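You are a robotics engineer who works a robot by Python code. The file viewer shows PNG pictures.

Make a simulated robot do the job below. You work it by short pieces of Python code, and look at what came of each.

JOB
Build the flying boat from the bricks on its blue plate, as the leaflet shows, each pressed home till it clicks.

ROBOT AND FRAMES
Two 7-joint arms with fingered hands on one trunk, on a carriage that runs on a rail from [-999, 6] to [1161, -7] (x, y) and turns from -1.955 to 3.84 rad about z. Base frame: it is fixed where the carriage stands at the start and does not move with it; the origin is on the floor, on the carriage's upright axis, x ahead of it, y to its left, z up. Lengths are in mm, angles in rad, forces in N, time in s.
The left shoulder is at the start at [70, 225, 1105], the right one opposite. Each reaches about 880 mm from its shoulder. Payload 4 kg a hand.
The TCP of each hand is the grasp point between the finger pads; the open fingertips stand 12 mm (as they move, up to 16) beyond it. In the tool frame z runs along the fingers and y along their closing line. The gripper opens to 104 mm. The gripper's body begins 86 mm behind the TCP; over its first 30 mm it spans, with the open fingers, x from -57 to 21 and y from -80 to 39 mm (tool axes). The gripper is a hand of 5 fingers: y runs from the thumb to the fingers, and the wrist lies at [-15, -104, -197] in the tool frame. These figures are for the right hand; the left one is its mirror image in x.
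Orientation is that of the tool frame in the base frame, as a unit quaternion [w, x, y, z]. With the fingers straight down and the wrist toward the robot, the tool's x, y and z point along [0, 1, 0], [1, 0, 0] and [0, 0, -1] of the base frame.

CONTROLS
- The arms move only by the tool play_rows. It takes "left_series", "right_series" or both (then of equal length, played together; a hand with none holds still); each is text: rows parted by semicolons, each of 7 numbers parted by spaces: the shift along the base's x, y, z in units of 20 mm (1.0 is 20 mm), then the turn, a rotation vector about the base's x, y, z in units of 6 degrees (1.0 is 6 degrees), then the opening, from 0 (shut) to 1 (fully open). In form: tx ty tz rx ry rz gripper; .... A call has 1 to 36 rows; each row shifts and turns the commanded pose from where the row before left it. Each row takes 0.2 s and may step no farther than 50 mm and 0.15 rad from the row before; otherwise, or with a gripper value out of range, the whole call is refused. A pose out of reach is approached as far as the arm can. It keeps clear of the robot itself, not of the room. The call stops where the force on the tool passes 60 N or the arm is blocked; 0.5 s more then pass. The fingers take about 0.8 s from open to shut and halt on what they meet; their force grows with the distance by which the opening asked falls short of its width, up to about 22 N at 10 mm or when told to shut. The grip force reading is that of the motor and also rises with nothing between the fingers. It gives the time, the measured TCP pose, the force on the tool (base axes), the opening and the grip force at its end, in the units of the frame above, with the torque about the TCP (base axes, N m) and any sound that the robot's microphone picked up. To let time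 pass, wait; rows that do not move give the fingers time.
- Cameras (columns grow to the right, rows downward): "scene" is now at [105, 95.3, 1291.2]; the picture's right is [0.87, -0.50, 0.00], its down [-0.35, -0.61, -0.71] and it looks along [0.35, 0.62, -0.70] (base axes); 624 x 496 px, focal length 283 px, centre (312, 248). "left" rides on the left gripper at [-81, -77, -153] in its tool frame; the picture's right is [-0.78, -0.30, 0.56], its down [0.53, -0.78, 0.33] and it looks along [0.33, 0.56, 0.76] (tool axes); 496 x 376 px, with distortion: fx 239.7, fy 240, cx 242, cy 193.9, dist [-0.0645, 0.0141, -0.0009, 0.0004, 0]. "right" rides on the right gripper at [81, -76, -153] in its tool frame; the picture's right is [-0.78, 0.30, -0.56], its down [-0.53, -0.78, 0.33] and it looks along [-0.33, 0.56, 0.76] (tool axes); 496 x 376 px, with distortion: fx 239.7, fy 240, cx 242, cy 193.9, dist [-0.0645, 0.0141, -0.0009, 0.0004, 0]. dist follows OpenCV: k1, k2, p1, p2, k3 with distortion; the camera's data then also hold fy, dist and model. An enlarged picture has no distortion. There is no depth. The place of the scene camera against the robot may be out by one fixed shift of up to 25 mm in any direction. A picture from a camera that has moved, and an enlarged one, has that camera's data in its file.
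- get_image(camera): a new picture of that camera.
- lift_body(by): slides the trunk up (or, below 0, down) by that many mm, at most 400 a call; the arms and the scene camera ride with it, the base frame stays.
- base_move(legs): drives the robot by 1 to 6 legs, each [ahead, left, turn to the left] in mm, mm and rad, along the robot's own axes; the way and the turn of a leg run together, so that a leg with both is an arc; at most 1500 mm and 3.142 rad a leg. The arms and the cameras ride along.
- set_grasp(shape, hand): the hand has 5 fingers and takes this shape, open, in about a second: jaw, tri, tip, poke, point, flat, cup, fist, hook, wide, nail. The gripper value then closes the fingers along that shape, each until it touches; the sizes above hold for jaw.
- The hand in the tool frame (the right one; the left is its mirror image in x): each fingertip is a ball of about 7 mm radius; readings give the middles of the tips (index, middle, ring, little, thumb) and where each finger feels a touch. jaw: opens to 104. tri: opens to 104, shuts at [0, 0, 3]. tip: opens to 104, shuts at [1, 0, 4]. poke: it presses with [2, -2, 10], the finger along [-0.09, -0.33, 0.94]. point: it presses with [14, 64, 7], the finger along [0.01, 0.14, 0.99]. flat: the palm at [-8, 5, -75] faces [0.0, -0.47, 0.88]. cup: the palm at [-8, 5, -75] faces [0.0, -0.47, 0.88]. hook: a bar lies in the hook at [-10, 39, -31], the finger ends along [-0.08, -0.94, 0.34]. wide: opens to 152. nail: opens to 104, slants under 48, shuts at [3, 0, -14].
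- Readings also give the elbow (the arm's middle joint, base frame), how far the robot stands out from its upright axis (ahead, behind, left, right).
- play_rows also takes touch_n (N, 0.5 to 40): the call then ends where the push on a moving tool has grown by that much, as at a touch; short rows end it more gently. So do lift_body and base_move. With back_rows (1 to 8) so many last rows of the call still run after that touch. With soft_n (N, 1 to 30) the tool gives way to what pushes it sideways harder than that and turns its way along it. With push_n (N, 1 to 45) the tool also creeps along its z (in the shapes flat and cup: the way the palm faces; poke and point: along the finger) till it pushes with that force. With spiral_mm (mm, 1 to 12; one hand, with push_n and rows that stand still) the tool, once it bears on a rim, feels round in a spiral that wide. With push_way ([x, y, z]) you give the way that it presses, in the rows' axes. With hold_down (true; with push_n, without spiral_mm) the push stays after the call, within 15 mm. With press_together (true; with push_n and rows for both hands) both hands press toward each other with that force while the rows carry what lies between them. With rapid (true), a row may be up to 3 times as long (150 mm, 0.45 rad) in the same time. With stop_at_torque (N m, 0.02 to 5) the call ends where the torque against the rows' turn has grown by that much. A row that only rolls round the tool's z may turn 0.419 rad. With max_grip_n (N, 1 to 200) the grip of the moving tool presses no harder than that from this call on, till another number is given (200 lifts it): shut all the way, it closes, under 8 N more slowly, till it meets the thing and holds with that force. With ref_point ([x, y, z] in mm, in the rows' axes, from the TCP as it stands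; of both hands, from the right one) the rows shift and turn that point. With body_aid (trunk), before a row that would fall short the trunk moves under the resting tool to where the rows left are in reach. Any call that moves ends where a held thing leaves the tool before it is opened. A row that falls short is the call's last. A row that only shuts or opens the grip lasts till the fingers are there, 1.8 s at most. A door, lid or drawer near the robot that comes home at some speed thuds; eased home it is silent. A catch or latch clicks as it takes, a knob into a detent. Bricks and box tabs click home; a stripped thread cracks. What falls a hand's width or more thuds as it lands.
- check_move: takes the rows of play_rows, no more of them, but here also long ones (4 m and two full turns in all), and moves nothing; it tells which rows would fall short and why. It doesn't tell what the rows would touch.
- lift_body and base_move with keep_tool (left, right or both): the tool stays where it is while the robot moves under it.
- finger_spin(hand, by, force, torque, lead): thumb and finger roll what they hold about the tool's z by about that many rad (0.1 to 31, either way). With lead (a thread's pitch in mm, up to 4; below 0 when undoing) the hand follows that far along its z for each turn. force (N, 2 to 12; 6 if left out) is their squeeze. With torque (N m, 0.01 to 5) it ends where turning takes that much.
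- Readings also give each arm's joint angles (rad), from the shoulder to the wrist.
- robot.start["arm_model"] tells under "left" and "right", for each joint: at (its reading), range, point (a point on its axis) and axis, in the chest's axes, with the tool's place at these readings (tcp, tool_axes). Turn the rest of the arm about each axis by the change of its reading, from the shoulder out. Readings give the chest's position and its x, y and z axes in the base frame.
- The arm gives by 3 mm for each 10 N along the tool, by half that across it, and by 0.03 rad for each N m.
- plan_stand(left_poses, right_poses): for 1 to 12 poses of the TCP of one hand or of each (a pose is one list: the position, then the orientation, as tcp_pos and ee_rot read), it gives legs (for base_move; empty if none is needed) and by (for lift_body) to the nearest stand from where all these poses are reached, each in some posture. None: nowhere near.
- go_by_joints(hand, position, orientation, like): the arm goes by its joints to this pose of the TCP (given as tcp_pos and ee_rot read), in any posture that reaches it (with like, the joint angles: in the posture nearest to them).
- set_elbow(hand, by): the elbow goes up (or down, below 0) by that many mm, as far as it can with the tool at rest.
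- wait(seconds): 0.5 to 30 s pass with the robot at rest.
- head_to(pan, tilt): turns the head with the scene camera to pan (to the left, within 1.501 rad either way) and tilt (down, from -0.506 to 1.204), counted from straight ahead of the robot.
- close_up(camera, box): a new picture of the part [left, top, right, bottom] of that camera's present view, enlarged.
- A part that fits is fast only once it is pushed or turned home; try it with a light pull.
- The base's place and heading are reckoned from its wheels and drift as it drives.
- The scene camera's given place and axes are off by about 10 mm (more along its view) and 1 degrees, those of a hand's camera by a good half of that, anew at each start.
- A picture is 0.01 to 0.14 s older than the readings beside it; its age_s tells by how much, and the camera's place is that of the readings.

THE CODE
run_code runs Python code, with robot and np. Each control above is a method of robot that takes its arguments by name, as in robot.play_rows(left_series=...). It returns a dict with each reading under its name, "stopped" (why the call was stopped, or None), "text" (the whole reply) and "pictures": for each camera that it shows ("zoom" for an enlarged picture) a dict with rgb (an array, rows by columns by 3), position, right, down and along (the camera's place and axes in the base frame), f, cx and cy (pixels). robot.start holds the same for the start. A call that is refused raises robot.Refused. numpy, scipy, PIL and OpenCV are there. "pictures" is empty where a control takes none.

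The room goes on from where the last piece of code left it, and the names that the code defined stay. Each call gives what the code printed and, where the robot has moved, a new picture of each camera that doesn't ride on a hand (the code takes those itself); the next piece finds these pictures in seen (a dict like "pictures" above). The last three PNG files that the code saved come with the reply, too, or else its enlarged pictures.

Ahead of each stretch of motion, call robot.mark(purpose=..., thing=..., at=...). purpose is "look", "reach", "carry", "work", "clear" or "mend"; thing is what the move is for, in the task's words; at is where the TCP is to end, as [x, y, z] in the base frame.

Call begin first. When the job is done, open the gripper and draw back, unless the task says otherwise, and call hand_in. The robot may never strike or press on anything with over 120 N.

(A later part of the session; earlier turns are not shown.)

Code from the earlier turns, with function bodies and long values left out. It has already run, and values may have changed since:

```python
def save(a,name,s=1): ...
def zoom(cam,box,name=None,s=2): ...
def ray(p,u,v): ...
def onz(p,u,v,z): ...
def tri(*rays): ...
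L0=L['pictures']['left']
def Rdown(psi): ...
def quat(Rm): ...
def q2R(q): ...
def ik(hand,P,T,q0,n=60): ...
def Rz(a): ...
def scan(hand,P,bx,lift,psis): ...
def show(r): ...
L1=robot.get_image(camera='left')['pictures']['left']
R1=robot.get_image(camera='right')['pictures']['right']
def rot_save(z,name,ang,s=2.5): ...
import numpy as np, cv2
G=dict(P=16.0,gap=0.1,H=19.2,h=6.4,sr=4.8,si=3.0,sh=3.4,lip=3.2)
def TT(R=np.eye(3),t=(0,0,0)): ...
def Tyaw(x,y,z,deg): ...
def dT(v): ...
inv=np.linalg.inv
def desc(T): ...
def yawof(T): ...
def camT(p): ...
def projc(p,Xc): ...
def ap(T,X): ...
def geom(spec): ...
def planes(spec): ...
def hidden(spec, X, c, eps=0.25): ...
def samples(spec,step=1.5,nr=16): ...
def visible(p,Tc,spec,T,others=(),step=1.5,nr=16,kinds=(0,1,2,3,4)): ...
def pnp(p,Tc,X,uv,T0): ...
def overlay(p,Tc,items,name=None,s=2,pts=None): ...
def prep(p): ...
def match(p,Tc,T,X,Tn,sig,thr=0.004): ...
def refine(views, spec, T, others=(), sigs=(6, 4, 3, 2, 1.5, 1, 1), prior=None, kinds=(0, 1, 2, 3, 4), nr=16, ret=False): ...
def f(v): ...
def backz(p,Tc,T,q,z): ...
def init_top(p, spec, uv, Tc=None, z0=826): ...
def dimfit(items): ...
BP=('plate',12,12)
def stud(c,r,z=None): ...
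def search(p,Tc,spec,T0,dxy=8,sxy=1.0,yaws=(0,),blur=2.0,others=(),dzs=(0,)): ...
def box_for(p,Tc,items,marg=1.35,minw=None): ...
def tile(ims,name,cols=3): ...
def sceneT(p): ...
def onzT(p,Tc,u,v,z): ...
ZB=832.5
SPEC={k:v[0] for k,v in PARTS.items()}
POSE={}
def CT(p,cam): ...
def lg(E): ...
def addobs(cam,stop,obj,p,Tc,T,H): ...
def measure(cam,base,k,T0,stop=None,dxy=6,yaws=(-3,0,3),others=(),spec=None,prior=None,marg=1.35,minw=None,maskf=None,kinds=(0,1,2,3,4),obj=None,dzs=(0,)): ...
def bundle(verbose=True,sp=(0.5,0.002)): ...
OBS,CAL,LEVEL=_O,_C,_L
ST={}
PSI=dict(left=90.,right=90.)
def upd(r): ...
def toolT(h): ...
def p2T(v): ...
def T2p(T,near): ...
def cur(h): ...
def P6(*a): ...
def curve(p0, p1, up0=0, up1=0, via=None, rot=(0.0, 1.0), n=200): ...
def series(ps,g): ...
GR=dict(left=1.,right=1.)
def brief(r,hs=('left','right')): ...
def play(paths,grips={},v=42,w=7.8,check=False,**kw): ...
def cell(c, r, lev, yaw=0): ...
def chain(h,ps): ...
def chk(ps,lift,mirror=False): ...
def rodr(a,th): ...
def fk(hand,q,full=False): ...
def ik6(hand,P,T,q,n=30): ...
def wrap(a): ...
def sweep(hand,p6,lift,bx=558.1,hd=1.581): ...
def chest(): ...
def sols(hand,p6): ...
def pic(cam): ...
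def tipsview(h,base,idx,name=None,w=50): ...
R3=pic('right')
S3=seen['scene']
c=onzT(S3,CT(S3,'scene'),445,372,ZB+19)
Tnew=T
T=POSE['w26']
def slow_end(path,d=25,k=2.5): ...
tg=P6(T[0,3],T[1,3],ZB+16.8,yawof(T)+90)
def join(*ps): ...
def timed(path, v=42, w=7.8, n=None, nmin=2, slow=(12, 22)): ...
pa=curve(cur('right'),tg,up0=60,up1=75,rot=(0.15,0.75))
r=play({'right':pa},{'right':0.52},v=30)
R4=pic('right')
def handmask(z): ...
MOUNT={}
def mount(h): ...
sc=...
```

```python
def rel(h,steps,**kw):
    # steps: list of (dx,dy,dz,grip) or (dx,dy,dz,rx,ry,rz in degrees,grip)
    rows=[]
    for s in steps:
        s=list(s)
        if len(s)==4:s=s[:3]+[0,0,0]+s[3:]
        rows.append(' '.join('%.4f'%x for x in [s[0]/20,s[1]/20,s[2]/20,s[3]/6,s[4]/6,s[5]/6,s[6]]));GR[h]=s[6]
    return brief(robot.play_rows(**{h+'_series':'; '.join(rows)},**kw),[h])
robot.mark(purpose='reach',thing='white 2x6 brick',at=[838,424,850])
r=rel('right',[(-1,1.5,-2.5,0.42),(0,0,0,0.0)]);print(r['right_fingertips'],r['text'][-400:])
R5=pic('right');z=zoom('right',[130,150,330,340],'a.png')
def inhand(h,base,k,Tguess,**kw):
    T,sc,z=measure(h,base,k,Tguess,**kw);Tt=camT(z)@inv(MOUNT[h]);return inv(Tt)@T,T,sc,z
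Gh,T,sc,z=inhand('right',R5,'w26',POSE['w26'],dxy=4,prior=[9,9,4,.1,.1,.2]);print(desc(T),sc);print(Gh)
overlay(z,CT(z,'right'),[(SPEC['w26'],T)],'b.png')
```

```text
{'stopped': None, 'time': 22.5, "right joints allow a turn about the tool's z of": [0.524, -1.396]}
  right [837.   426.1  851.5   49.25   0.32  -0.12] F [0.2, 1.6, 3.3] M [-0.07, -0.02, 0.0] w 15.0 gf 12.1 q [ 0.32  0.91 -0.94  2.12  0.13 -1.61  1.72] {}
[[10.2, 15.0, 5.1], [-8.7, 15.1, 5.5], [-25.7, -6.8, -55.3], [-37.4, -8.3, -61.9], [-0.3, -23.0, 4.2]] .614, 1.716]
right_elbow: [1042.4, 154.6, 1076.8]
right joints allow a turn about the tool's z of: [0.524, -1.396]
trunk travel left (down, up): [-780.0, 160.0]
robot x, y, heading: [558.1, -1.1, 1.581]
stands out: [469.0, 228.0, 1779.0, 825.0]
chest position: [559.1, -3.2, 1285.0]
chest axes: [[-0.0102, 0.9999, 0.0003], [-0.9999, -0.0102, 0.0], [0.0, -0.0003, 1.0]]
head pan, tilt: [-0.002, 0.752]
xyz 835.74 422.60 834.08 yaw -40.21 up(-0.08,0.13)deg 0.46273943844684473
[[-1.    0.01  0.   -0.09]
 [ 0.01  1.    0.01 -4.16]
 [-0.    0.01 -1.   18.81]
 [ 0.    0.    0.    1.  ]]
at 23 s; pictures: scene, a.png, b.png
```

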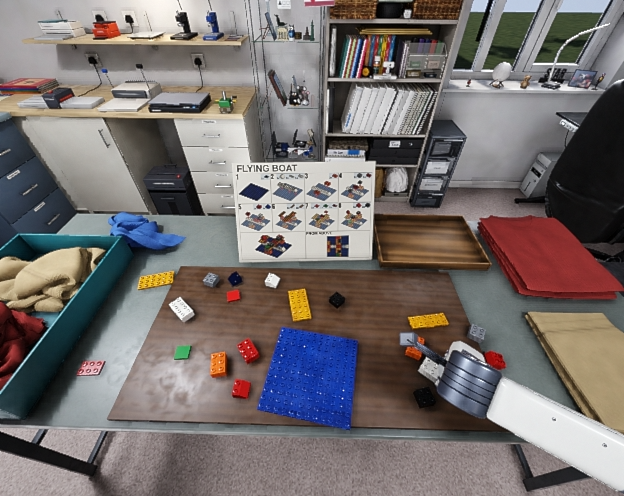

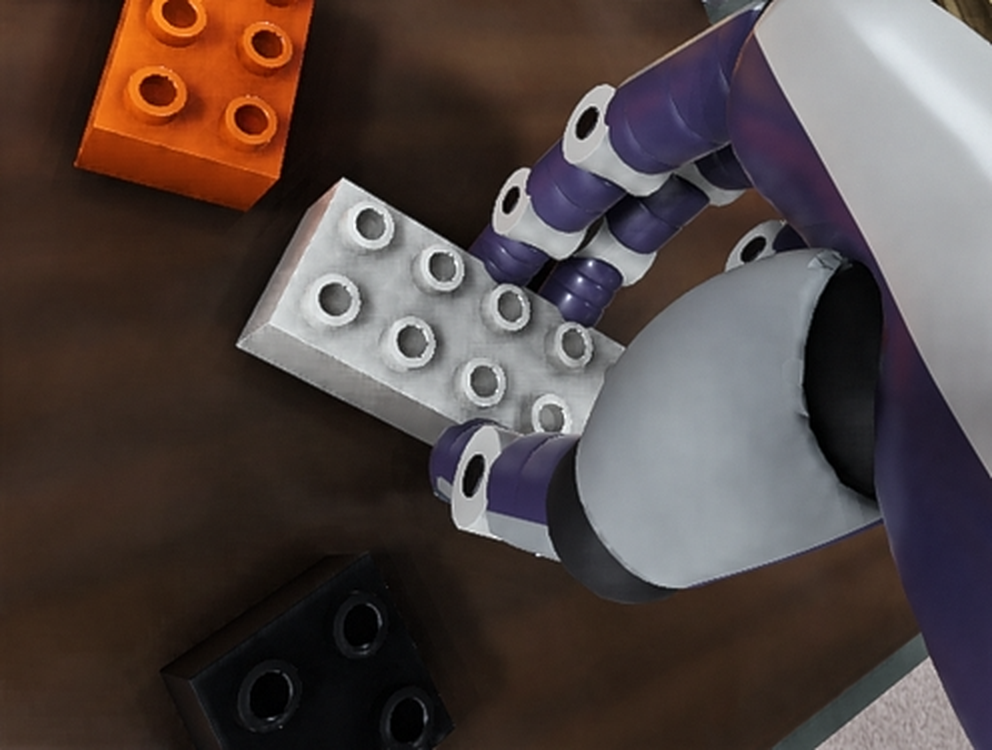

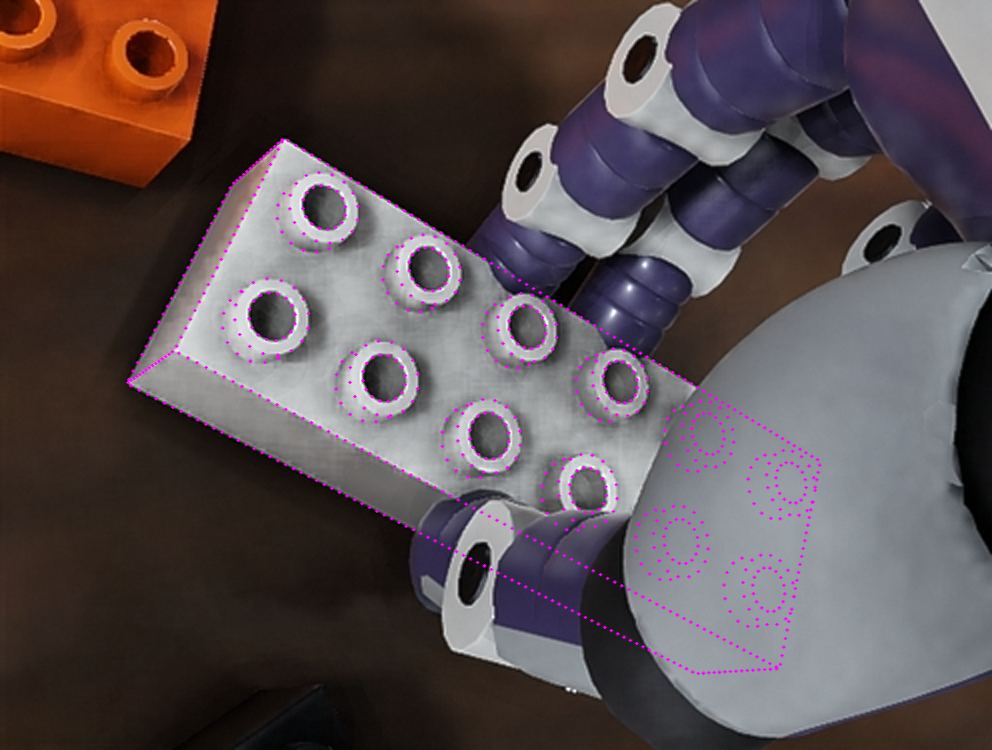

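```python
src6=r'''
G['H']=19.15
PLACED={}   # name -> pose in the plate's frame
def rcell(c,r,lev,yaw=0): return Tyaw((c-6)*16,(r-6)*16,G['h']+lev,yaw)
def handmask(h,z):
    hh,ww=z['rgb'].shape[:2];m=np.ones((hh,ww),np.uint8)
    def tz(P):
        P=np.array(P,float)/2
        if h=='left':P[:,0]=484-P[:,0]
        x=(P[:,0]-242)/239.7;y=(P[:,1]-193.9)/240;s=1+0.0645*(x*x+y*y)
        return np.column_stack([x*s*z['f']+z['cx'],y*s*z['f']+z['cy']])
    cv2.fillPoly(m,[tz([(590,292),(660,282),(992,495),(992,752),(720,752),(655,590),(560,640),(492,622),(478,585),(492,510),(552,448),(620,425),(575,375)]).astype(np.int32)],0)
    Mi=inv(mount(h));tips=np.array(ST[h+'_fingertips'],float)
    for i,base,rad in((4,(510,580),8.5),(0,(590,325),6.0),(1,(600,360),6.0)):
        Xc=ap(Mi,[tips[i]-[0,0,0 if i==4 else 6]]);u=projc(z,Xc)[0];b=tz([base])[0]
        cv2.line(m,tuple(u.astype(int).tolist()),tuple(b.astype(int).tolist()),0,int(2*rad*z['f']/Xc[0,2]))
    return m
def asm(): return [(BP,np.eye(4))]+[(SPEC[k],v) for k,v in PLACED.items()]
def refine_asm(views,parts,T,others=(),sigs=(3,2,1.5,1),prior=None):
    for sg in sigs:
      cache=[]
      for p,Tc in views:
        Xs=[];Ts=[]
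        for i,(spec,Tr) in enumerate(parts):
            oth=[(s,T@t) for j,(s,t) in enumerate(parts) if j!=i and s!=BP]+list(others)
            X,Tn,K=visible(p,Tc,spec,T@Tr,oth,kinds=(0,2,3,4),nr=10 if spec==BP else 14)
            if len(X):Xs.append(ap(Tr,X));Ts.append(Tn@Tr[:3,:3].T)
        if Xs:cache.append((p,Tc,np.vstack(Xs),np.vstack(Ts)))
      for rep in range(2):
        H=np.zeros((6,6));g=np.zeros(6);tot=0;num=0
        for p,Tc,X,Tn in cache:
            q,n,w,d=match(p,Tc,T,X,Tn,sg);M=inv(Tc)@T;uv=projc(p,ap(M,X))
            J=np.column_stack([((projc(p,ap(M@dT(e*h),X))-uv)*n).sum(1)/h for e,h in zip(np.eye(6),[1e-3]*3+[1e-5]*3)])
            w2=w/(sg*sg*4);H+=J.T@(J*w2[:,None]);g+=J.T@(w2*d);tot+=w.sum();num+=(w>0).sum()
        if prior is not None:
            W=np.diag(1/np.array(prior[1],float)**2);H+=W;g+=W@lg(inv(T)@prior[0])
        T=T@dT(np.linalg.solve(H+np.diag([1e-4]*3+[.1]*3),g))
    return T,tot/max(num,1),H
STOP=[10]
def look_plate(h,base,focus,held=(),rec=True):
    Tc=CT(base,h);u,v=projc(base,ap(inv(Tc),[focus]))[0];W=230;Hh=W*376/496
    u+=-25 if h=='right' else 25
    x0=np.clip(u-W/2,0,496-W);y0=np.clip(v-Hh/2-10,0,376-Hh)
    z=zoom(h,[x0,y0,x0+W,y0+Hh]);z['mask']=handmask(h,z);Tc=CT(z,h);T=POSE['BP']
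    T,s=search(z,Tc,BP,T,dxy=4,sxy=1,blur=1.5,others=list(held)+[(s_,T@t) for s_,t in asm()[1:]])
    T,sc,H=refine_asm([(z,Tc)],asm(),T,others=held,prior=(T,[5,5,3,.01,.01,.02]))
    if rec: STOP[0]+=1;addobs(h,STOP[0],'BP',z,Tc,T,H)
    return T,sc,z
GH={}
def survey(h,k,name='a.png',dxy=3,yaws=(-2,0,2),dzs=(0,),pri=(5,5,3,.06,.06,.1)):
    base=pic(h);Tt=camT(base)@inv(MOUNT[h])
    T,sc,z=measure(h,base,k,Tt@GH[h],dxy=dxy,yaws=yaws,dzs=dzs,prior=list(pri),maskf=lambda z:handmask(h,z),marg=1.25)
    Tt=camT(z)@inv(MOUNT[h]);g=inv(Tt)@T;mv=lg(inv(GH[h])@g);GH[h]=g
    Tp,sp,zp=look_plate(h,base,(POSE['BP']@TARGET[k])[:3,3],held=[(SPEC[k],T)])
    E=inv(Tp@TARGET[k])@T
    print('held %.2f moved'%sc,mv[:3],np.degrees(mv[3:]),'| plate %.2f'%sp,desc(inv(POSE['BP'])@Tp))
    print('  off its seat:',desc(E))
    if name:
        a=overlay(z,CT(z,h),[(SPEC[k],T)],s=1.5);b=overlay(zp,CT(zp,h),[(s_,Tp@t) for s_,t in asm()]+[(SPEC[k],T)],s=1.5);tile([a,b],name,2)
    return dict(Tt=Tt,T=T,Tp=Tp,E=E,k=k,h=h)
H1=G['H'];h1=G['h']
TARGET=dict(w26=rcell(7,6,0),w24=rcell(2,6,0),wsl=rcell(11,6,0),orL=rcell(6.5,1,0),orR=rcell(6.5,11,0),gyL=rcell(6,11,H1),gyR=rcell(6,1,H1),r23=rcell(6.5,6,H1),
 r22=rcell(1,6,H1),bsl=rcell(9,6,H1),y26=rcell(1,6,2*H1,90),y36M=rcell(6.5,9,2*H1,90),y36L=rcell(6.5,3,2*H1,90),gt=rcell(6,1,2*H1+h1),rt=rcell(6,11,2*H1+h1),rp=rcell(6.5,6,2*H1+h1),
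 rsl=rcell(1,6,2*H1+h1),blkA=rcell(7,3,2*H1+h1),blkB=rcell(7,9,2*H1+h1))
'''
open('vis6.py','w').write(src6);exec(src6)
GH['right']=Gh
tg=T2p(POSE['BP']@TARGET['w26']@TT(t=(0,0,12))@inv(Gh),80);tg[4:]=0;print(tg)
pa=curve(cur('right'),tg,up0=75,up1=60,rot=(0.15,0.85));print(timed(pa))
print(play({'right':pa},check=True)['text'])
robot.mark(purpose='carry',thing='white 2x6 brick',at=[float(x) for x in tg[:3]])
r=play({'right':pa})
sv=survey('right','w26')
```

```text
[563.78 432.84 870.93  79.72   0.     0.  ]
[[837.   426.1  851.5   49.25   0.32  -0.12]
 [832.97 426.2  866.57  49.25   0.32  -0.12]
 [809.82 426.77 887.41  49.62   0.32  -0.12]
 [771.56 427.71 901.87  53.69   0.28  -0.1 ]
 [731.27 428.71 909.31  59.6    0.21  -0.08]
 [690.39 429.72 912.16  66.08   0.14  -0.05]
 [649.43 430.73 910.86  72.42   0.08  -0.03]
 [609.11 431.72 904.44  77.75   0.02  -0.01]
 [583.04 432.37 895.03  79.69   0.    -0.  ]
 [571.38 432.65 886.94  79.72   0.     0.  ]
 [564.88 432.81 877.32  79.72   0.     0.  ]
 [563.78 432.84 870.93  79.72   0.     0.  ]]
every row is in reach
right fingertips at the last pose, as now bent (base frame): [[556.0, 449.0, 864.0], [575.0, 445.0, 864.0], [586.0, 421.0, 924.0], [598.0, 418.0, 931.0], [559.0, 409.0, 865.0]]
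{'stopped': None, 'time': 25.1, "right joints allow a turn about the tool's z of": [0.698, -4.538]}
  right [563.1  430.7  868.7   79.56  -0.26  -0.32] F [-0.5, 0.0, -1.2] M [-0.03, 0.03, -0.01] w 14.5 gf 22.0 q [ 0.59  0.31 -1.27  1.95  0.02 -1.75  1.44] {'right_touch': [[8.0, 12.1, 4.6], [-6.8, 13.4, 9.3], None, None, [-0.9, -19.4, 3.0]]}
held 0.40 moved [ 0.87 -0.66  1.09] [-2.51  0.41  2.14] | plate 0.71 xyz 0.40 -1.18 -0.21 yaw -0.10 up(-0.03,-0.08)deg
  off its seat: xyz 1.60 -3.11 11.82 yaw 2.03 up(-0.03,3.20)deg
at 25 s; pictures: scene, a.png
```

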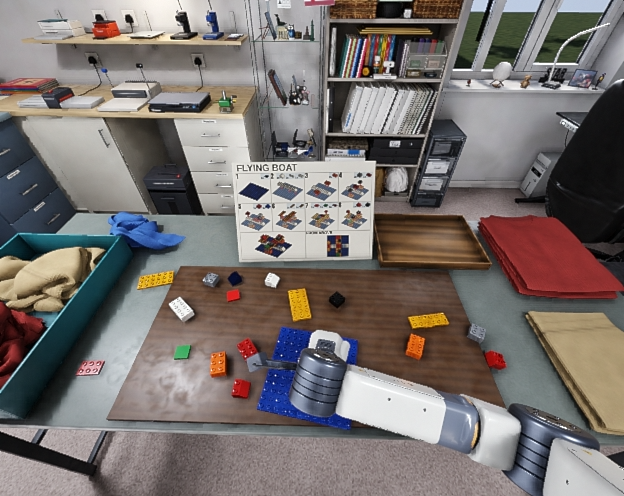

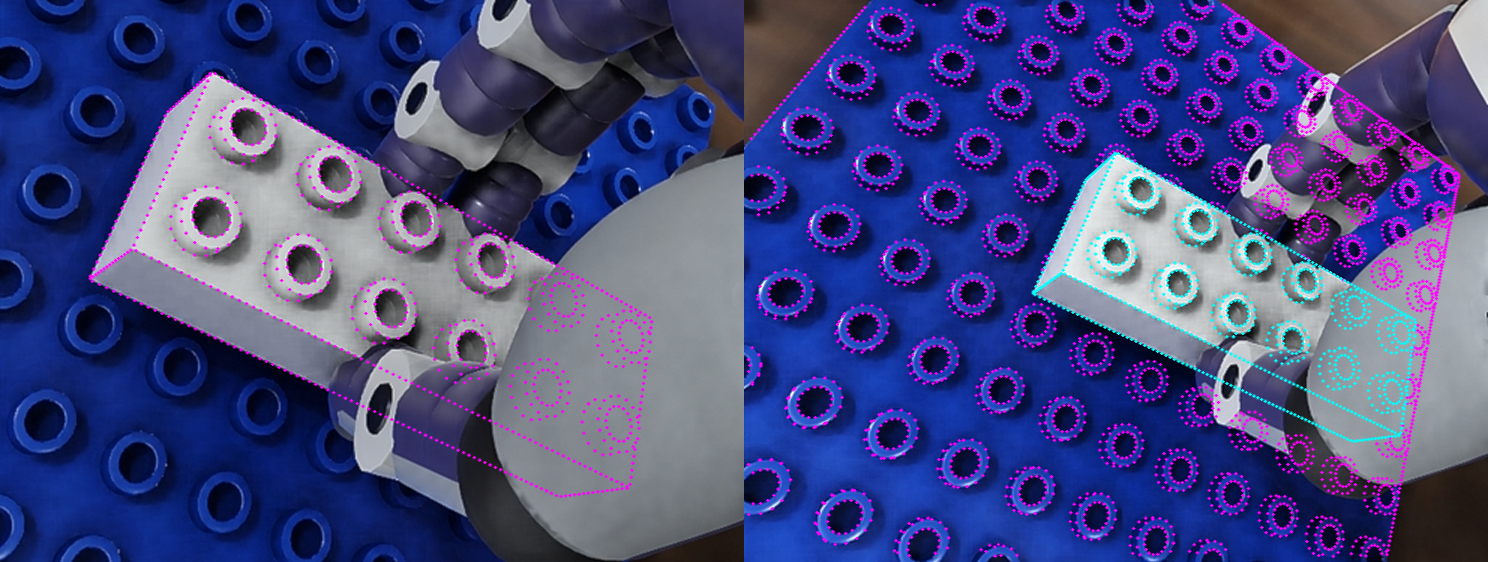

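```python
def align(sv,height,off=(0,0),v=8,hold=0,**kw):
    h,k=sv['h'],sv['k'];a=T2p(sv['Tt'],PSI[h]);b=T2p(sv['Tp']@TARGET[k]@TT(t=(off[0],off[1],height))@inv(GH[h]),PSI[h])
    d=b-a;n=max(2,int(np.ceil(max(np.linalg.norm(d[:3])/v,np.linalg.norm(d[3:])/4))));ps=[]
    for i in range(n+1):
        s=i/n;u=min(1,s*1.5) if n>2 else min(1,s*1.6);p=a+d*u;p[2]=a[2]+d[2]*s;ps.append(p)
    ps+=[ps[-1]]*hold
    print('align by',d);return brief(robot.play_rows(**{h+'_series':series(ps,GR[h])},**kw),[h])
r=align(sv,5.5)
sv=survey('right','w26')
```

```text
align by [-1.06  2.37 -6.08 -2.04  3.13 -0.61]
{'stopped': None, 'time': 26.0, "right joints allow a turn about the tool's z of": [0.698, -4.712]}
  right [561.8  434.7  863.2   77.6    2.81  -0.65] F [0.4, 0.2, 0.5] M [0.03, -0.01, -0.01] w 14.5 gf 22.7 q [ 0.58  0.3  -1.3   1.92 -0.06 -1.75  1.48] {'right_touch': [[8.1, 11.9, 4.5], [-7.2, 13.3, 9.2], None, None, [-1.1, -18.6, 2.8]]}
held 0.40 moved [ 0.   -0.   -0.01] [-0.03 -0.03 -0.02] | plate 0.71 xyz -0.50 1.16 -1.03 yaw -0.04 up(-0.03,0.08)deg
  off its seat: xyz -0.69 1.13 5.46 yaw -0.02 up(0.13,0.14)deg
at 26 s; pictures: scene, a.png
```

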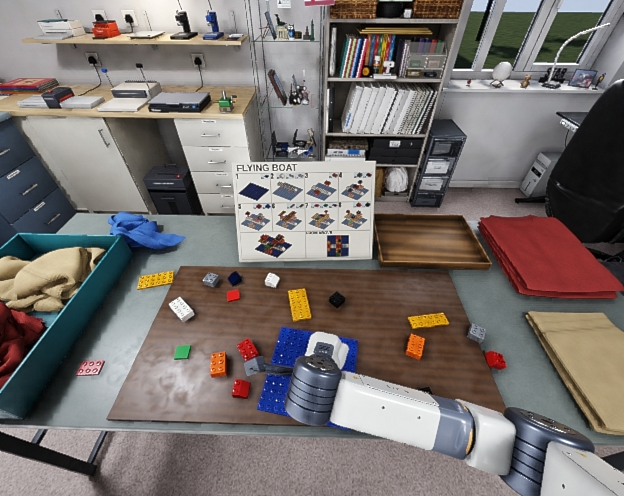

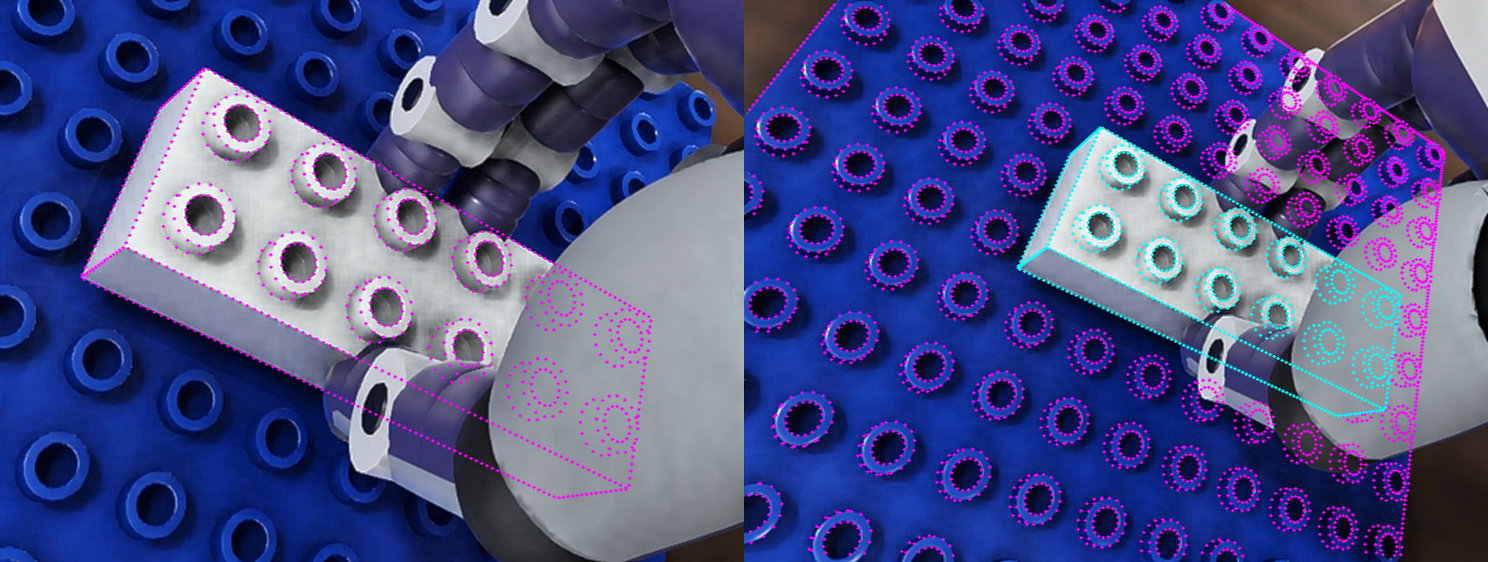

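```python
r=align(sv,3.8)
sv=survey('right','w26')
```

```text
align by [ 0.44 -1.27 -1.65  0.02  0.12 -0.15]
{'stopped': None, 'time': 26.5, "right joints allow a turn about the tool's z of": [0.698, -4.712]}
  right [563.4  433.8  861.9   77.6    2.81  -0.65] F [-0.2, 0.4, -0.3] M [-0.01, -0.01, 0.0] w 14.5 gf 21.9 q [ 0.58  0.3  -1.3   1.92 -0.06 -1.75  1.48] {'right_touch': [[7.7, 11.8, 4.4], [-6.9, 12.0, 8.4], None, None, [-1.2, -19.0, 2.8]]}
held 0.40 moved [ 0.   -0.01  0.03] [ 0.   -0.02 -0.  ] | plate 0.71 xyz -0.15 -1.05 0.47 yaw -0.05 up(-0.06,0.06)deg
  off its seat: xyz 0.59 0.22 4.57 yaw -0.00 up(0.07,0.17)deg
at 27 s; pictures: scene, a.png
```

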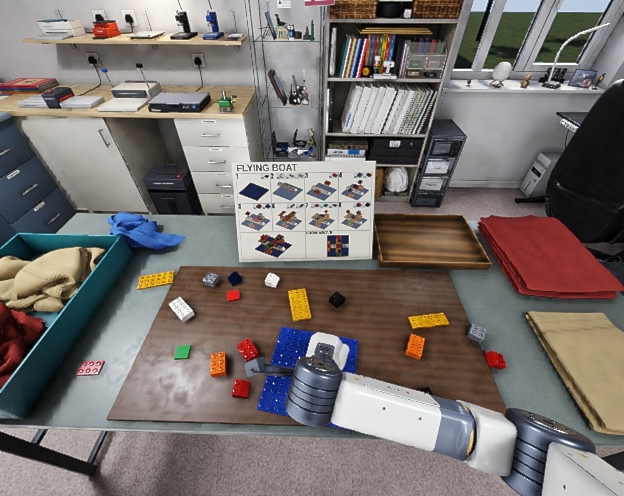

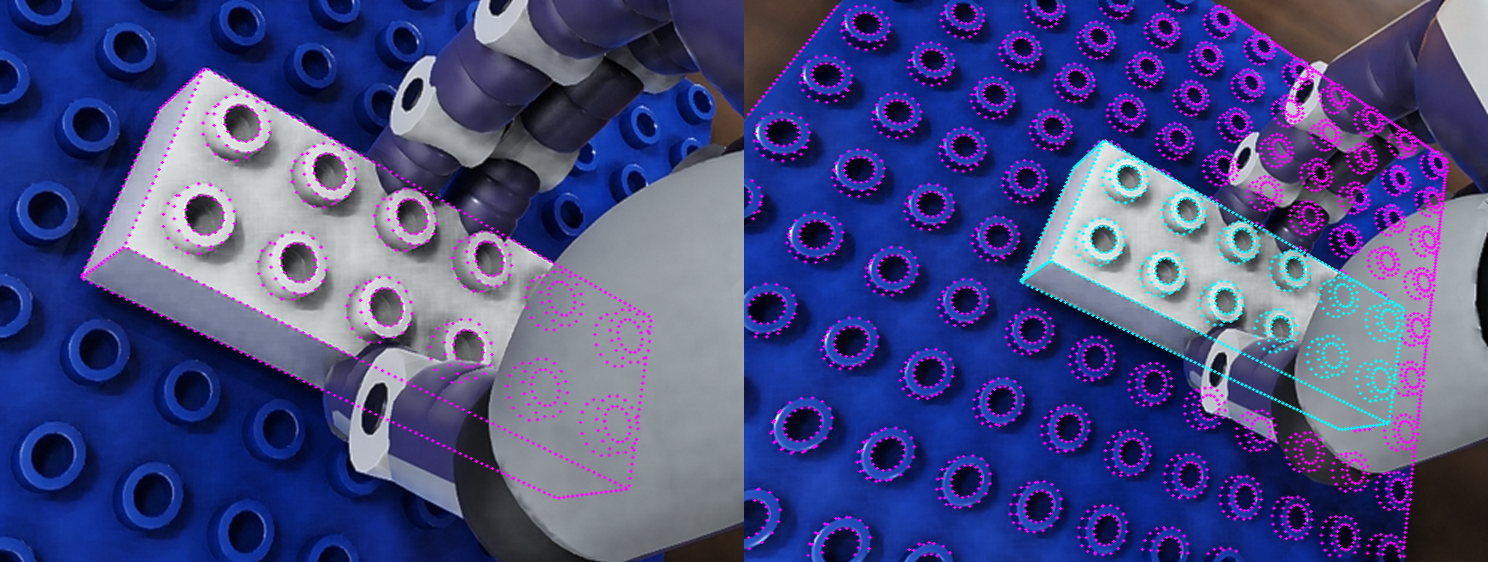

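```python
robot.mark(purpose='work',thing='white 2x6 brick',at=[563,434,857])
r=rel('right',[(0,0,0,0)]*3,push_n=25,spiral_mm=2,push_way=[0,0,-1]);print(r['text'][:600])
sv=survey('right','w26',dzs=(-3,-2,-1,0,1,2,3))
```

```text
{'stopped': None, 'time': 43.5, "right joints allow a turn about the tool's z of": [0.698, -4.712], 'the right tool went since the first touch': [0.3, -1.5, -0.4]}
  right [562.7  432.9  859.6   77.71   2.7   -0.64] F [1.5, -0.8, 7.1] M [-0.05, -0.02, 0.08] w 13.7 gf 22.1 q [ 0.54  0.3  -1.27  1.92 -0.09 -1.74  1.45] {'right_mean force': [0.34, -0.36, 4.31], 'right_touch': [[9.0, 11.5, 4.0], [-11.2, 12.9, 6.8], None, None, [-1.1, -20.1, 3.5]]}
time: 43.5
left_tcp_pos: [139.0, 366.2, 1313.8]
left_ee_rot: [0.0, -0.005, 1.0, 0.0]
left_force: [-0.6, -0.7, -0.2]
left_mean force: [-0.04, -0.04, 0.02]
left_torque: [0.02, 0.03, -0.03]
left_width: 103.8
left_finger_force: 0.0
left_shape: jaw
left_fingertips: [[-6.7, 58.1, 3.2], [10.7, 58.8, 4.7], [28.3, 60.0, 0.4], [42.4, 56.9, -18.7], [0.3, -60.1, 1.8]]
left_joint angles: [0.974, 1.695, -0.206, 2.087, 1.735, -1.62, 0.489]
left_elbow: [-6.8, 42.2, 1321.0]
right_tcp_pos: [562.7, 432.9, 859.6]
right_ee_rot: [0.003, 0.107, 0.994, 0.024]
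right_force: [1.5, -0.8, 7.1]
right_mean force: [0.34, -0.
held 0.40 moved [-0.44 -0.92  0.68] [ 0.07 -0.17  3.04] | plate 0.19 xyz -0.18 -2.85 -2.19 yaw 0.60 up(-0.17,-0.88)deg
  off its seat: xyz 1.88 0.36 6.15 yaw 2.54 up(-0.03,0.95)deg
at 44 s; pictures: scene, a.png
```

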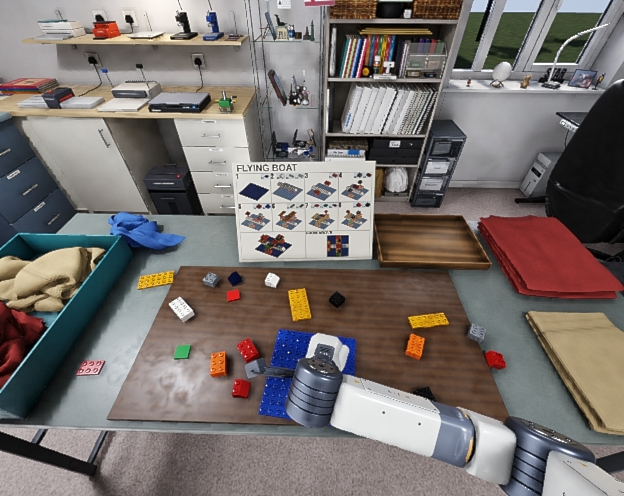

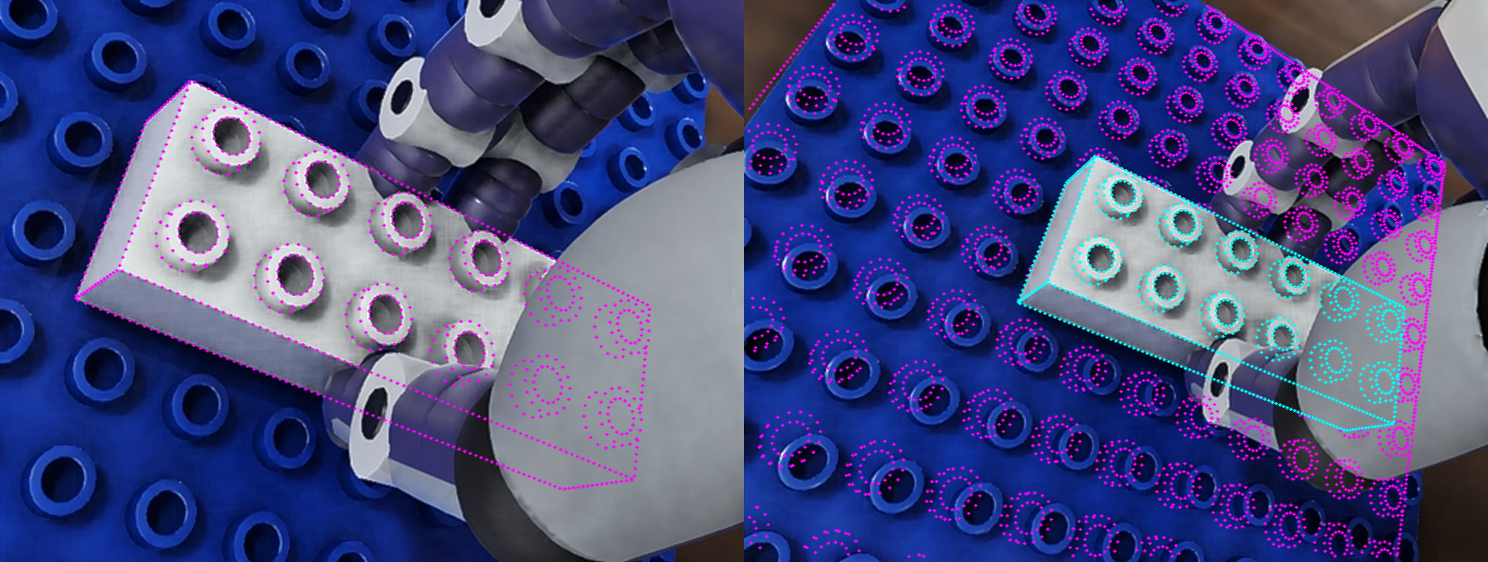

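```python
OBS.pop()
bundle(2,sp=(1.0,.003))
def plate_moved(T):
    global NB
    NB=globals().get('NB',0)+1
    for o in OBS:
        if o['obj']=='BP':o['obj']='BP%d'%NB
    POSE['BP%d'%NB]=POSE['BP'];POSE['BP']=T
def look_plate(h,base,focus,held=(),rec=True,yaws=(-2,-1,0,1,2),dxy=4):
    Tc=CT(base,h);u,v=projc(base,ap(inv(Tc),[focus]))[0];W=230;Hh=W*376/496
    u+=-25 if h=='right' else 25
    x0=np.clip(u-W/2,0,496-W);y0=np.clip(v-Hh/2-10,0,376-Hh)
    z=zoom(h,[x0,y0,x0+W,y0+Hh]);z['mask']=handmask(h,z);Tc=CT(z,h);T=POSE['BP']
    T,s=search(z,Tc,BP,T,dxy=dxy,sxy=1,blur=1.5,yaws=yaws,others=list(held)+[(s_,T@t) for s_,t in asm()[1:]])
    T,sc,H=refine_asm([(z,Tc)],asm(),T,others=held,prior=(T,[5,5,3,.01,.01,.02]))
    d=lg(inv(POSE['BP'])@T)
    if sc>0.45 and (np.linalg.norm(d[:2])>3 or abs(d[5])>0.008):
        print('  plate has moved',d[:3],np.degrees(d[5]));plate_moved(Tyaw(T[0,3],T[1,3],POSE['BP'][2,3],yawof(T)))
    if rec and sc>0.45: STOP[0]+=1;addobs(h,STOP[0],'BP',z,Tc,T,H)
    return T,sc,z
b=pic('right');Tp,sc,zp=look_plate('right',b,(POSE['BP']@TARGET['w26'])[:3,3],held=[(SPEC['w26'],sv['T'])],yaws=np.arange(0,7),dxy=5,rec=False);print(desc(Tp),sc)
sv=survey('right','w26')
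```

```text
left [0.77 4.07 0.86] [ 0.08 -0.08  0.05] +- [2.08 2.07 2.23] [0.18 0.17 0.18]
right [7.61 0.22 2.69] [ 0.18 -0.42  0.43] +- [1.97 1.72 2.15] [0.11 0.1  0.13]
scene [ -4.54 -12.46   1.45] [-1.01 -0.42 -0.61] +- [1.82 2.3  2.14] [0.13 0.16 0.15]
zb 833.78+-2.46 zt 821.58
big res []
('left', 0) [0.06 0.33 0.07] [ 0.05 -0.02  0.01]
('right', 0) [0.21 0.45 0.58] [-0.01  0.02  0.03]
('right', 1) [-0.03 -0.17  0.8 ] [ 0.01 -0.03  0.04]
('right', 2) [-0.55 -0.72 -0.83] [ 0.01 -0.09  0.01]
('right', 3) [ 0.5   0.87 -0.29] [-0.05  0.01  0.02]
('right', 11) [-0.02 -1.01  0.3 ] [-0.   -0.04 -0.04]
('right', 12) [ 0.52  0.98 -1.12] [0.03 0.01 0.  ]
('right', 13) [-0.01 -0.39  0.79] [ 0.04 -0.01  0.02]
('scene', 0) [-0.14  0.11 -0.07] [-0.02  0.   -0.02]
('scene', 1) [ 0.11 -0.2   0.08] [-0.03 -0.01 -0.01]
  plate has moved [ 1.69 -3.27  0.96] 3.1370972741042027
xyz 548.50 427.98 834.76 yaw -6.57 up(-0.15,0.08)deg 0.6982917887932123
held 0.41 moved [0.11 0.11 0.2 ] [-0.04  0.03  0.04] | plate 0.69 xyz -0.01 -0.03 0.93 yaw 0.01 up(-0.17,0.05)deg
  off its seat: xyz 0.08 0.11 3.14 yaw 0.02 up(-0.01,0.08)deg
at 44 s; pictures: a.png
```

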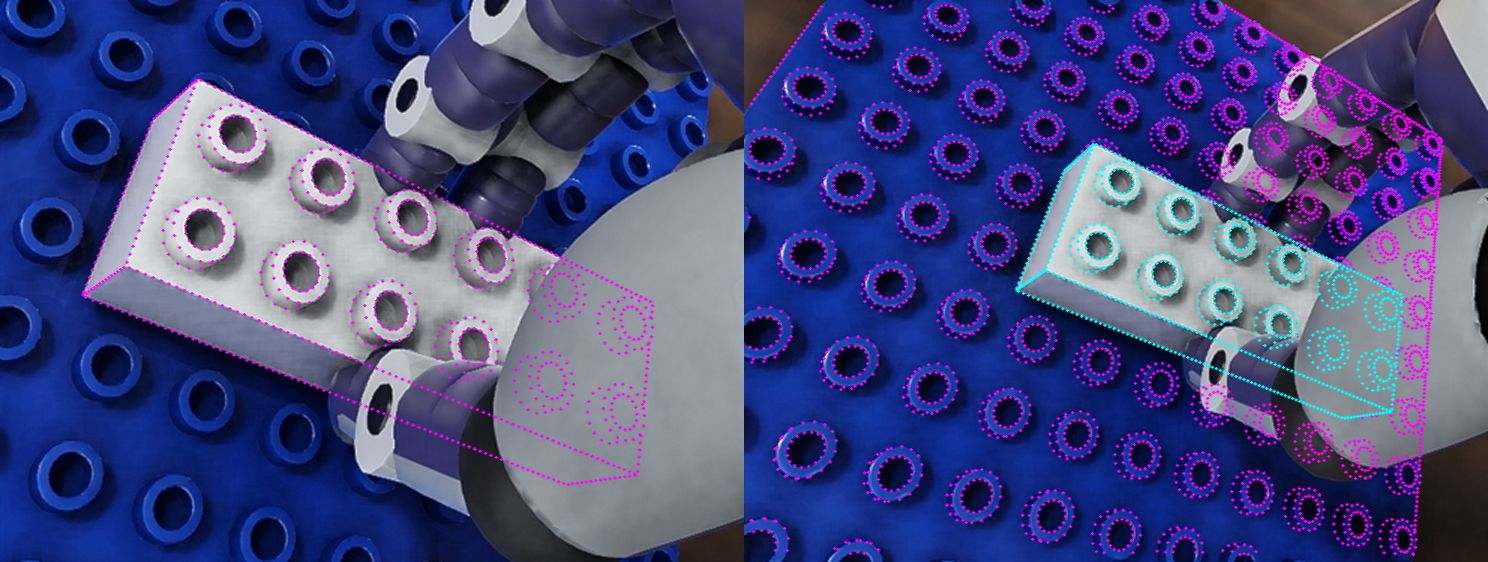

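```python
r=rel('right',[(0,0,0,0)]*6,push_n=30,push_way=[0,0,-1])
sv=survey('right','w26',dzs=(-3,-2,-1,0,1,2,3))
```

```text
{'stopped': None, 'time': 44.9, "right joints allow a turn about the tool's z of": [0.698, -4.712]}
  right [561.8  431.7  854.5   77.71   3.19  -0.34] F [1.8, -2.1, 24.9] M [-0.13, -0.03, 0.02] w 13.9 gf 21.8 q [ 0.53  0.29 -1.27  1.91 -0.1  -1.72  1.46] {'right_mean force': [2.14, -2.22, 22.48], 'right_touch': [[7.9, 11.1, 3.3], [-12.5, 13.1, 7.9], None, None, [-3.0, -18.0, 3.1]]}
held 0.40 moved [1.71 0.45 1.53] [-0.21 -1.03 -0.06] | plate 0.69 xyz -0.69 0.63 0.49 yaw -0.09 up(-0.05,0.10)deg
  off its seat: xyz 0.13 0.19 0.36 yaw 0.00 up(-0.65,-0.10)deg
at 45 s; pictures: scene, a.png
```

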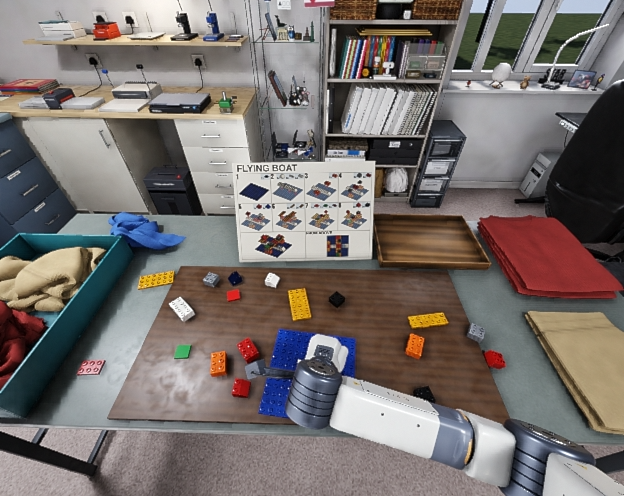

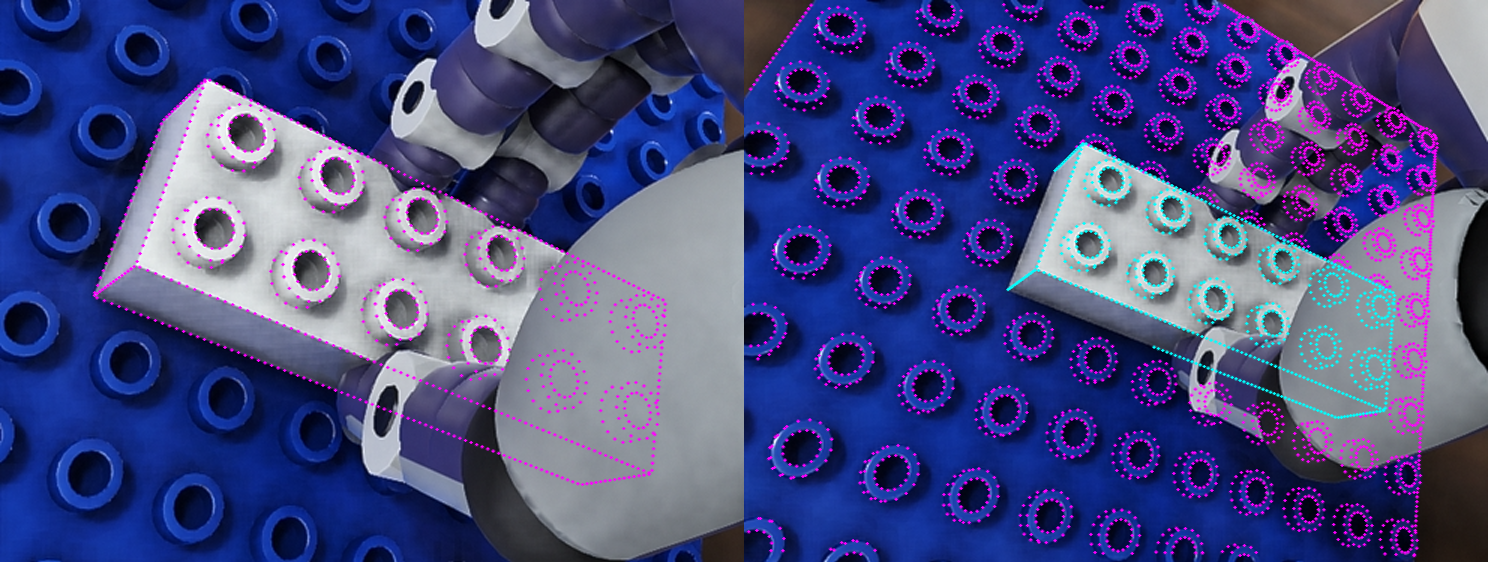

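```python
print([l for l in r['text'].split('\n') if not l.startswith(('left_','right_'))])
r=rel('right',[(0,0,0,0)]*5,push_n=40,push_way=[0,0,-1]);print([l for l in r['text'].split('\n') if not l.startswith(('left_','right_'))])
sv=survey('right','w26',dzs=(-3,-2,-1,0,1,2,3))
```

```text
['time: 44.9', "right joints allow a turn about the tool's z of: [0.698, -4.712]", 'trunk travel left (down, up): [-780.0, 160.0]', 'robot x, y, heading: [558.1, -1.1, 1.581]', 'stands out: [486.0, 228.0, 1779.0, 825.0]', 'chest position: [558.5, -6.2, 1283.2]', 'chest axes: [[-0.0102, 0.9999, 0.0025], [-0.9999, -0.0102, 0.0003], [0.0003, -0.0025, 1.0]]', 'head pan, tilt: [-0.002, 0.752]']
{'stopped': None, 'time': 46.1, "right joints allow a turn about the tool's z of": [0.698, -4.712], 'heard': 'click, pop'}
  right [560.9  432.5  849.6   77.83   3.35   0.1 ] F [1.6, -3.6, 35.5] M [-0.35, -0.04, -0.04] w 13.9 gf 21.9 q [ 0.52  0.3  -1.27  1.9  -0.11 -1.7   1.46] {'right_mean force': [2.32, -2.41, 33.18], 'right_touch': [[6.8, 11.6, 6.1], [-9.1, 13.1, 6.6], None, None, [-3.2, -23.2, 5.8]]}
['time: 46.1', "right joints allow a turn about the tool's z of: [0.698, -4.712]", 'trunk travel left (down, up): [-780.0, 160.0]', 'robot x, y, heading: [558.1, -1.1, 1.581]', 'stands out: [487.0, 228.0, 1779.0, 825.0]', 'chest position: [557.9, -7.9, 1283.5]', 'chest axes: [[-0.0102, 0.9999, 0.0037], [-0.9999, -0.0102, 0.0002], [0.0003, -0.0037, 1.0]]', 'head pan, tilt: [-0.002, 0.752]', 'heard: click, pop']
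held 0.38 moved [ 0.81 -0.79  5.32] [ 0.84 -0.27 -0.18] | plate 0.70 xyz -1.38 0.38 0.75 yaw -0.16 up(-0.12,-0.07)deg
  off its seat: xyz 0.13 0.16 0.99 yaw 0.08 up(-0.56,-1.13)deg
at 46 s; pictures: scene, a.png
```

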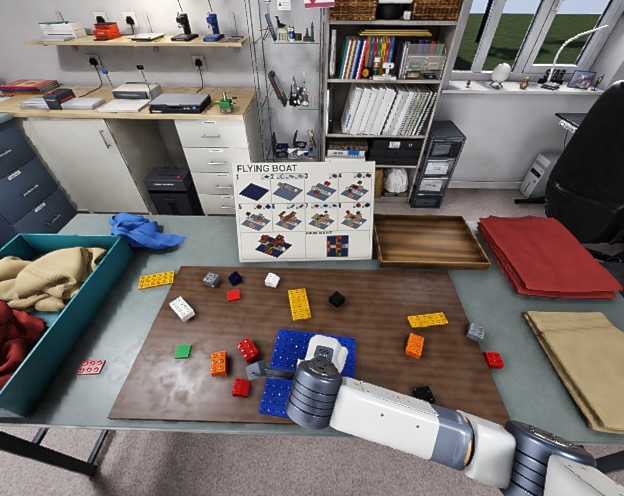

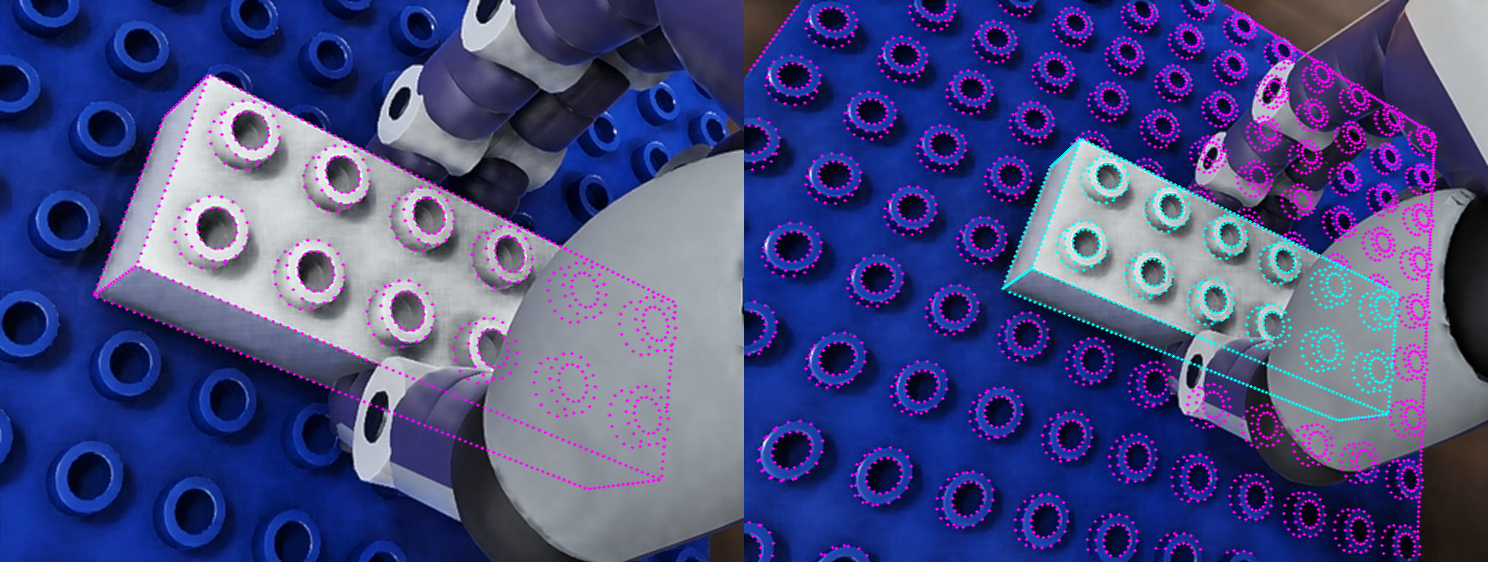

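```python
r=brief(robot.wait(seconds=0.5),['right']);print(r['right_fingertips'])
```

```text
{'stopped': None, 'time': 46.6}
  right [560.4  432.3  849.9   77.6    3.23  -0.  ] F [1.0, -3.0, 40.9] M [-0.24, -0.06, -0.04] w 13.9 gf 22.0 q [ 0.52  0.29 -1.27  1.89 -0.11 -1.7   1.46] {'right_mean force': [1.28, -3.02, 39.99], 'right_touch': [[4.7, 15.2, 9.9], [-9.8, 16.3, 8.7], None, None, [-1.7, -26.0, 11.0]]}
[[7.5, 12.0, 4.7], [-8.0, 14.7, 3.1], [-25.1, -4.9, -66.1], [-36.5, -4.9, -69.9], [-5.4, -21.8, 3.0]]
at 47 s; pictures: scene
```

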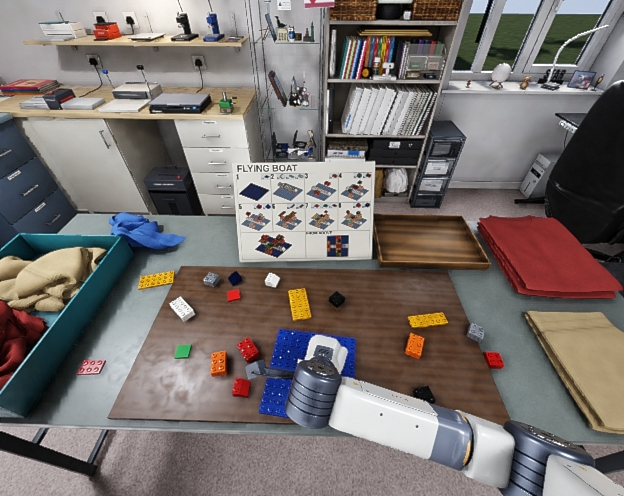

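```python
robot.mark(purpose='mend',thing='white 2x6 brick',at=[564,425,879])
Tb=sv['Tp']@TARGET['w26'];a=T2p(sv['Tt'],PSI['right']);print(a,desc(Tb))
d=Tb[:3,3]-a[:3];dy=yawof(Tb)+90-a[3]
r=rel('right',[(0,0,4,0.30),(0,0,5,0.34),(0,0,7,0.42),(0,0,14,0.42),(d[0]/2,d[1]/2,12,-a[4]/2,-a[5]/2,dy/2,0.40),(d[0]/2,d[1]/2,3,-a[4]/2,-a[5]/2,dy/2,0.2),(0,0,0,0.03)]);print(r['right_fingertips'])
def seat(h,k,name='a.png',dzs=(0,)):
    # how the piece k sits on the plate, and where the hand is
    base=pic(h);Tp,sp,zp=look_plate(h,base,(POSE['BP']@TARGET[k])[:3,3],held=[(SPEC[k],POSE['BP']@TARGET[k])] if k not in PLACED else [])
    T,sc,z=measure(h,base,k,Tp@TARGET[k]@TT(t=(0,0,.5)),dxy=2,yaws=(0,),dzs=dzs,prior=[3,3,3,.06,.06,.06],maskf=lambda z:handmask(h,z),marg=1.25)
    E=inv(Tp@TARGET[k])@T;Tt=camT(zp)@inv(MOUNT[h])
    print('piece %.2f plate %.2f'%(sc,sp),desc(inv(POSE['BP'])@Tp));print('  off its seat:',desc(E));print('  tool over seat',(inv(Tp@TARGET[k])@Tt)[:3,3])
    if name:
        a=overlay(z,CT(z,h),[(SPEC[k],T)],s=1.5);b=overlay(zp,CT(zp,h),[(s_,Tp@t) for s_,t in asm()],s=1.5);tile([a,b],name,2)
    return dict(Tt=Tt,T=T,Tp=Tp,E=E,k=k,h=h)
sv=seat('right','w26')
```

```text
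[561.24 432.01 852.23  77.82   3.52  -0.12] xyz 563.05 426.64 840.98 yaw -6.73 up(-0.13,-0.06)deg
{'stopped': None, 'time': 49.5, "right joints allow a turn about the tool's z of": [0.698, -4.538]}
  right [565.2  425.7  876.4   83.12  -0.36  -0.32] F [-0.2, -0.4, -0.5] M [-0.01, -0.03, -0.01] w 28.3 gf 22.0 q [ 0.55  0.32 -1.23  1.99 -0.   -1.74  1.34] {'right_touch': [[8.4, 17.4, 2.7], [-8.6, 17.5, 4.0], None, None, [1.3, -14.7, 2.6]]}
[[8.5, 21.9, 3.1], [-8.7, 22.8, 3.5], [-25.1, -4.9, -66.1], [-37.0, -5.9, -69.5], [1.3, -16.7, 1.8]]
piece 0.09 plate 0.15 xyz -0.37 4.06 -0.05 yaw 0.17 up(-0.14,-0.12)deg
  off its seat: xyz 0.15 -1.46 0.60 yaw 1.34 up(0.20,-1.06)deg
  tool over seat [ 1.98 -4.67 34.71]
at 50 s; pictures: scene, a.png
```

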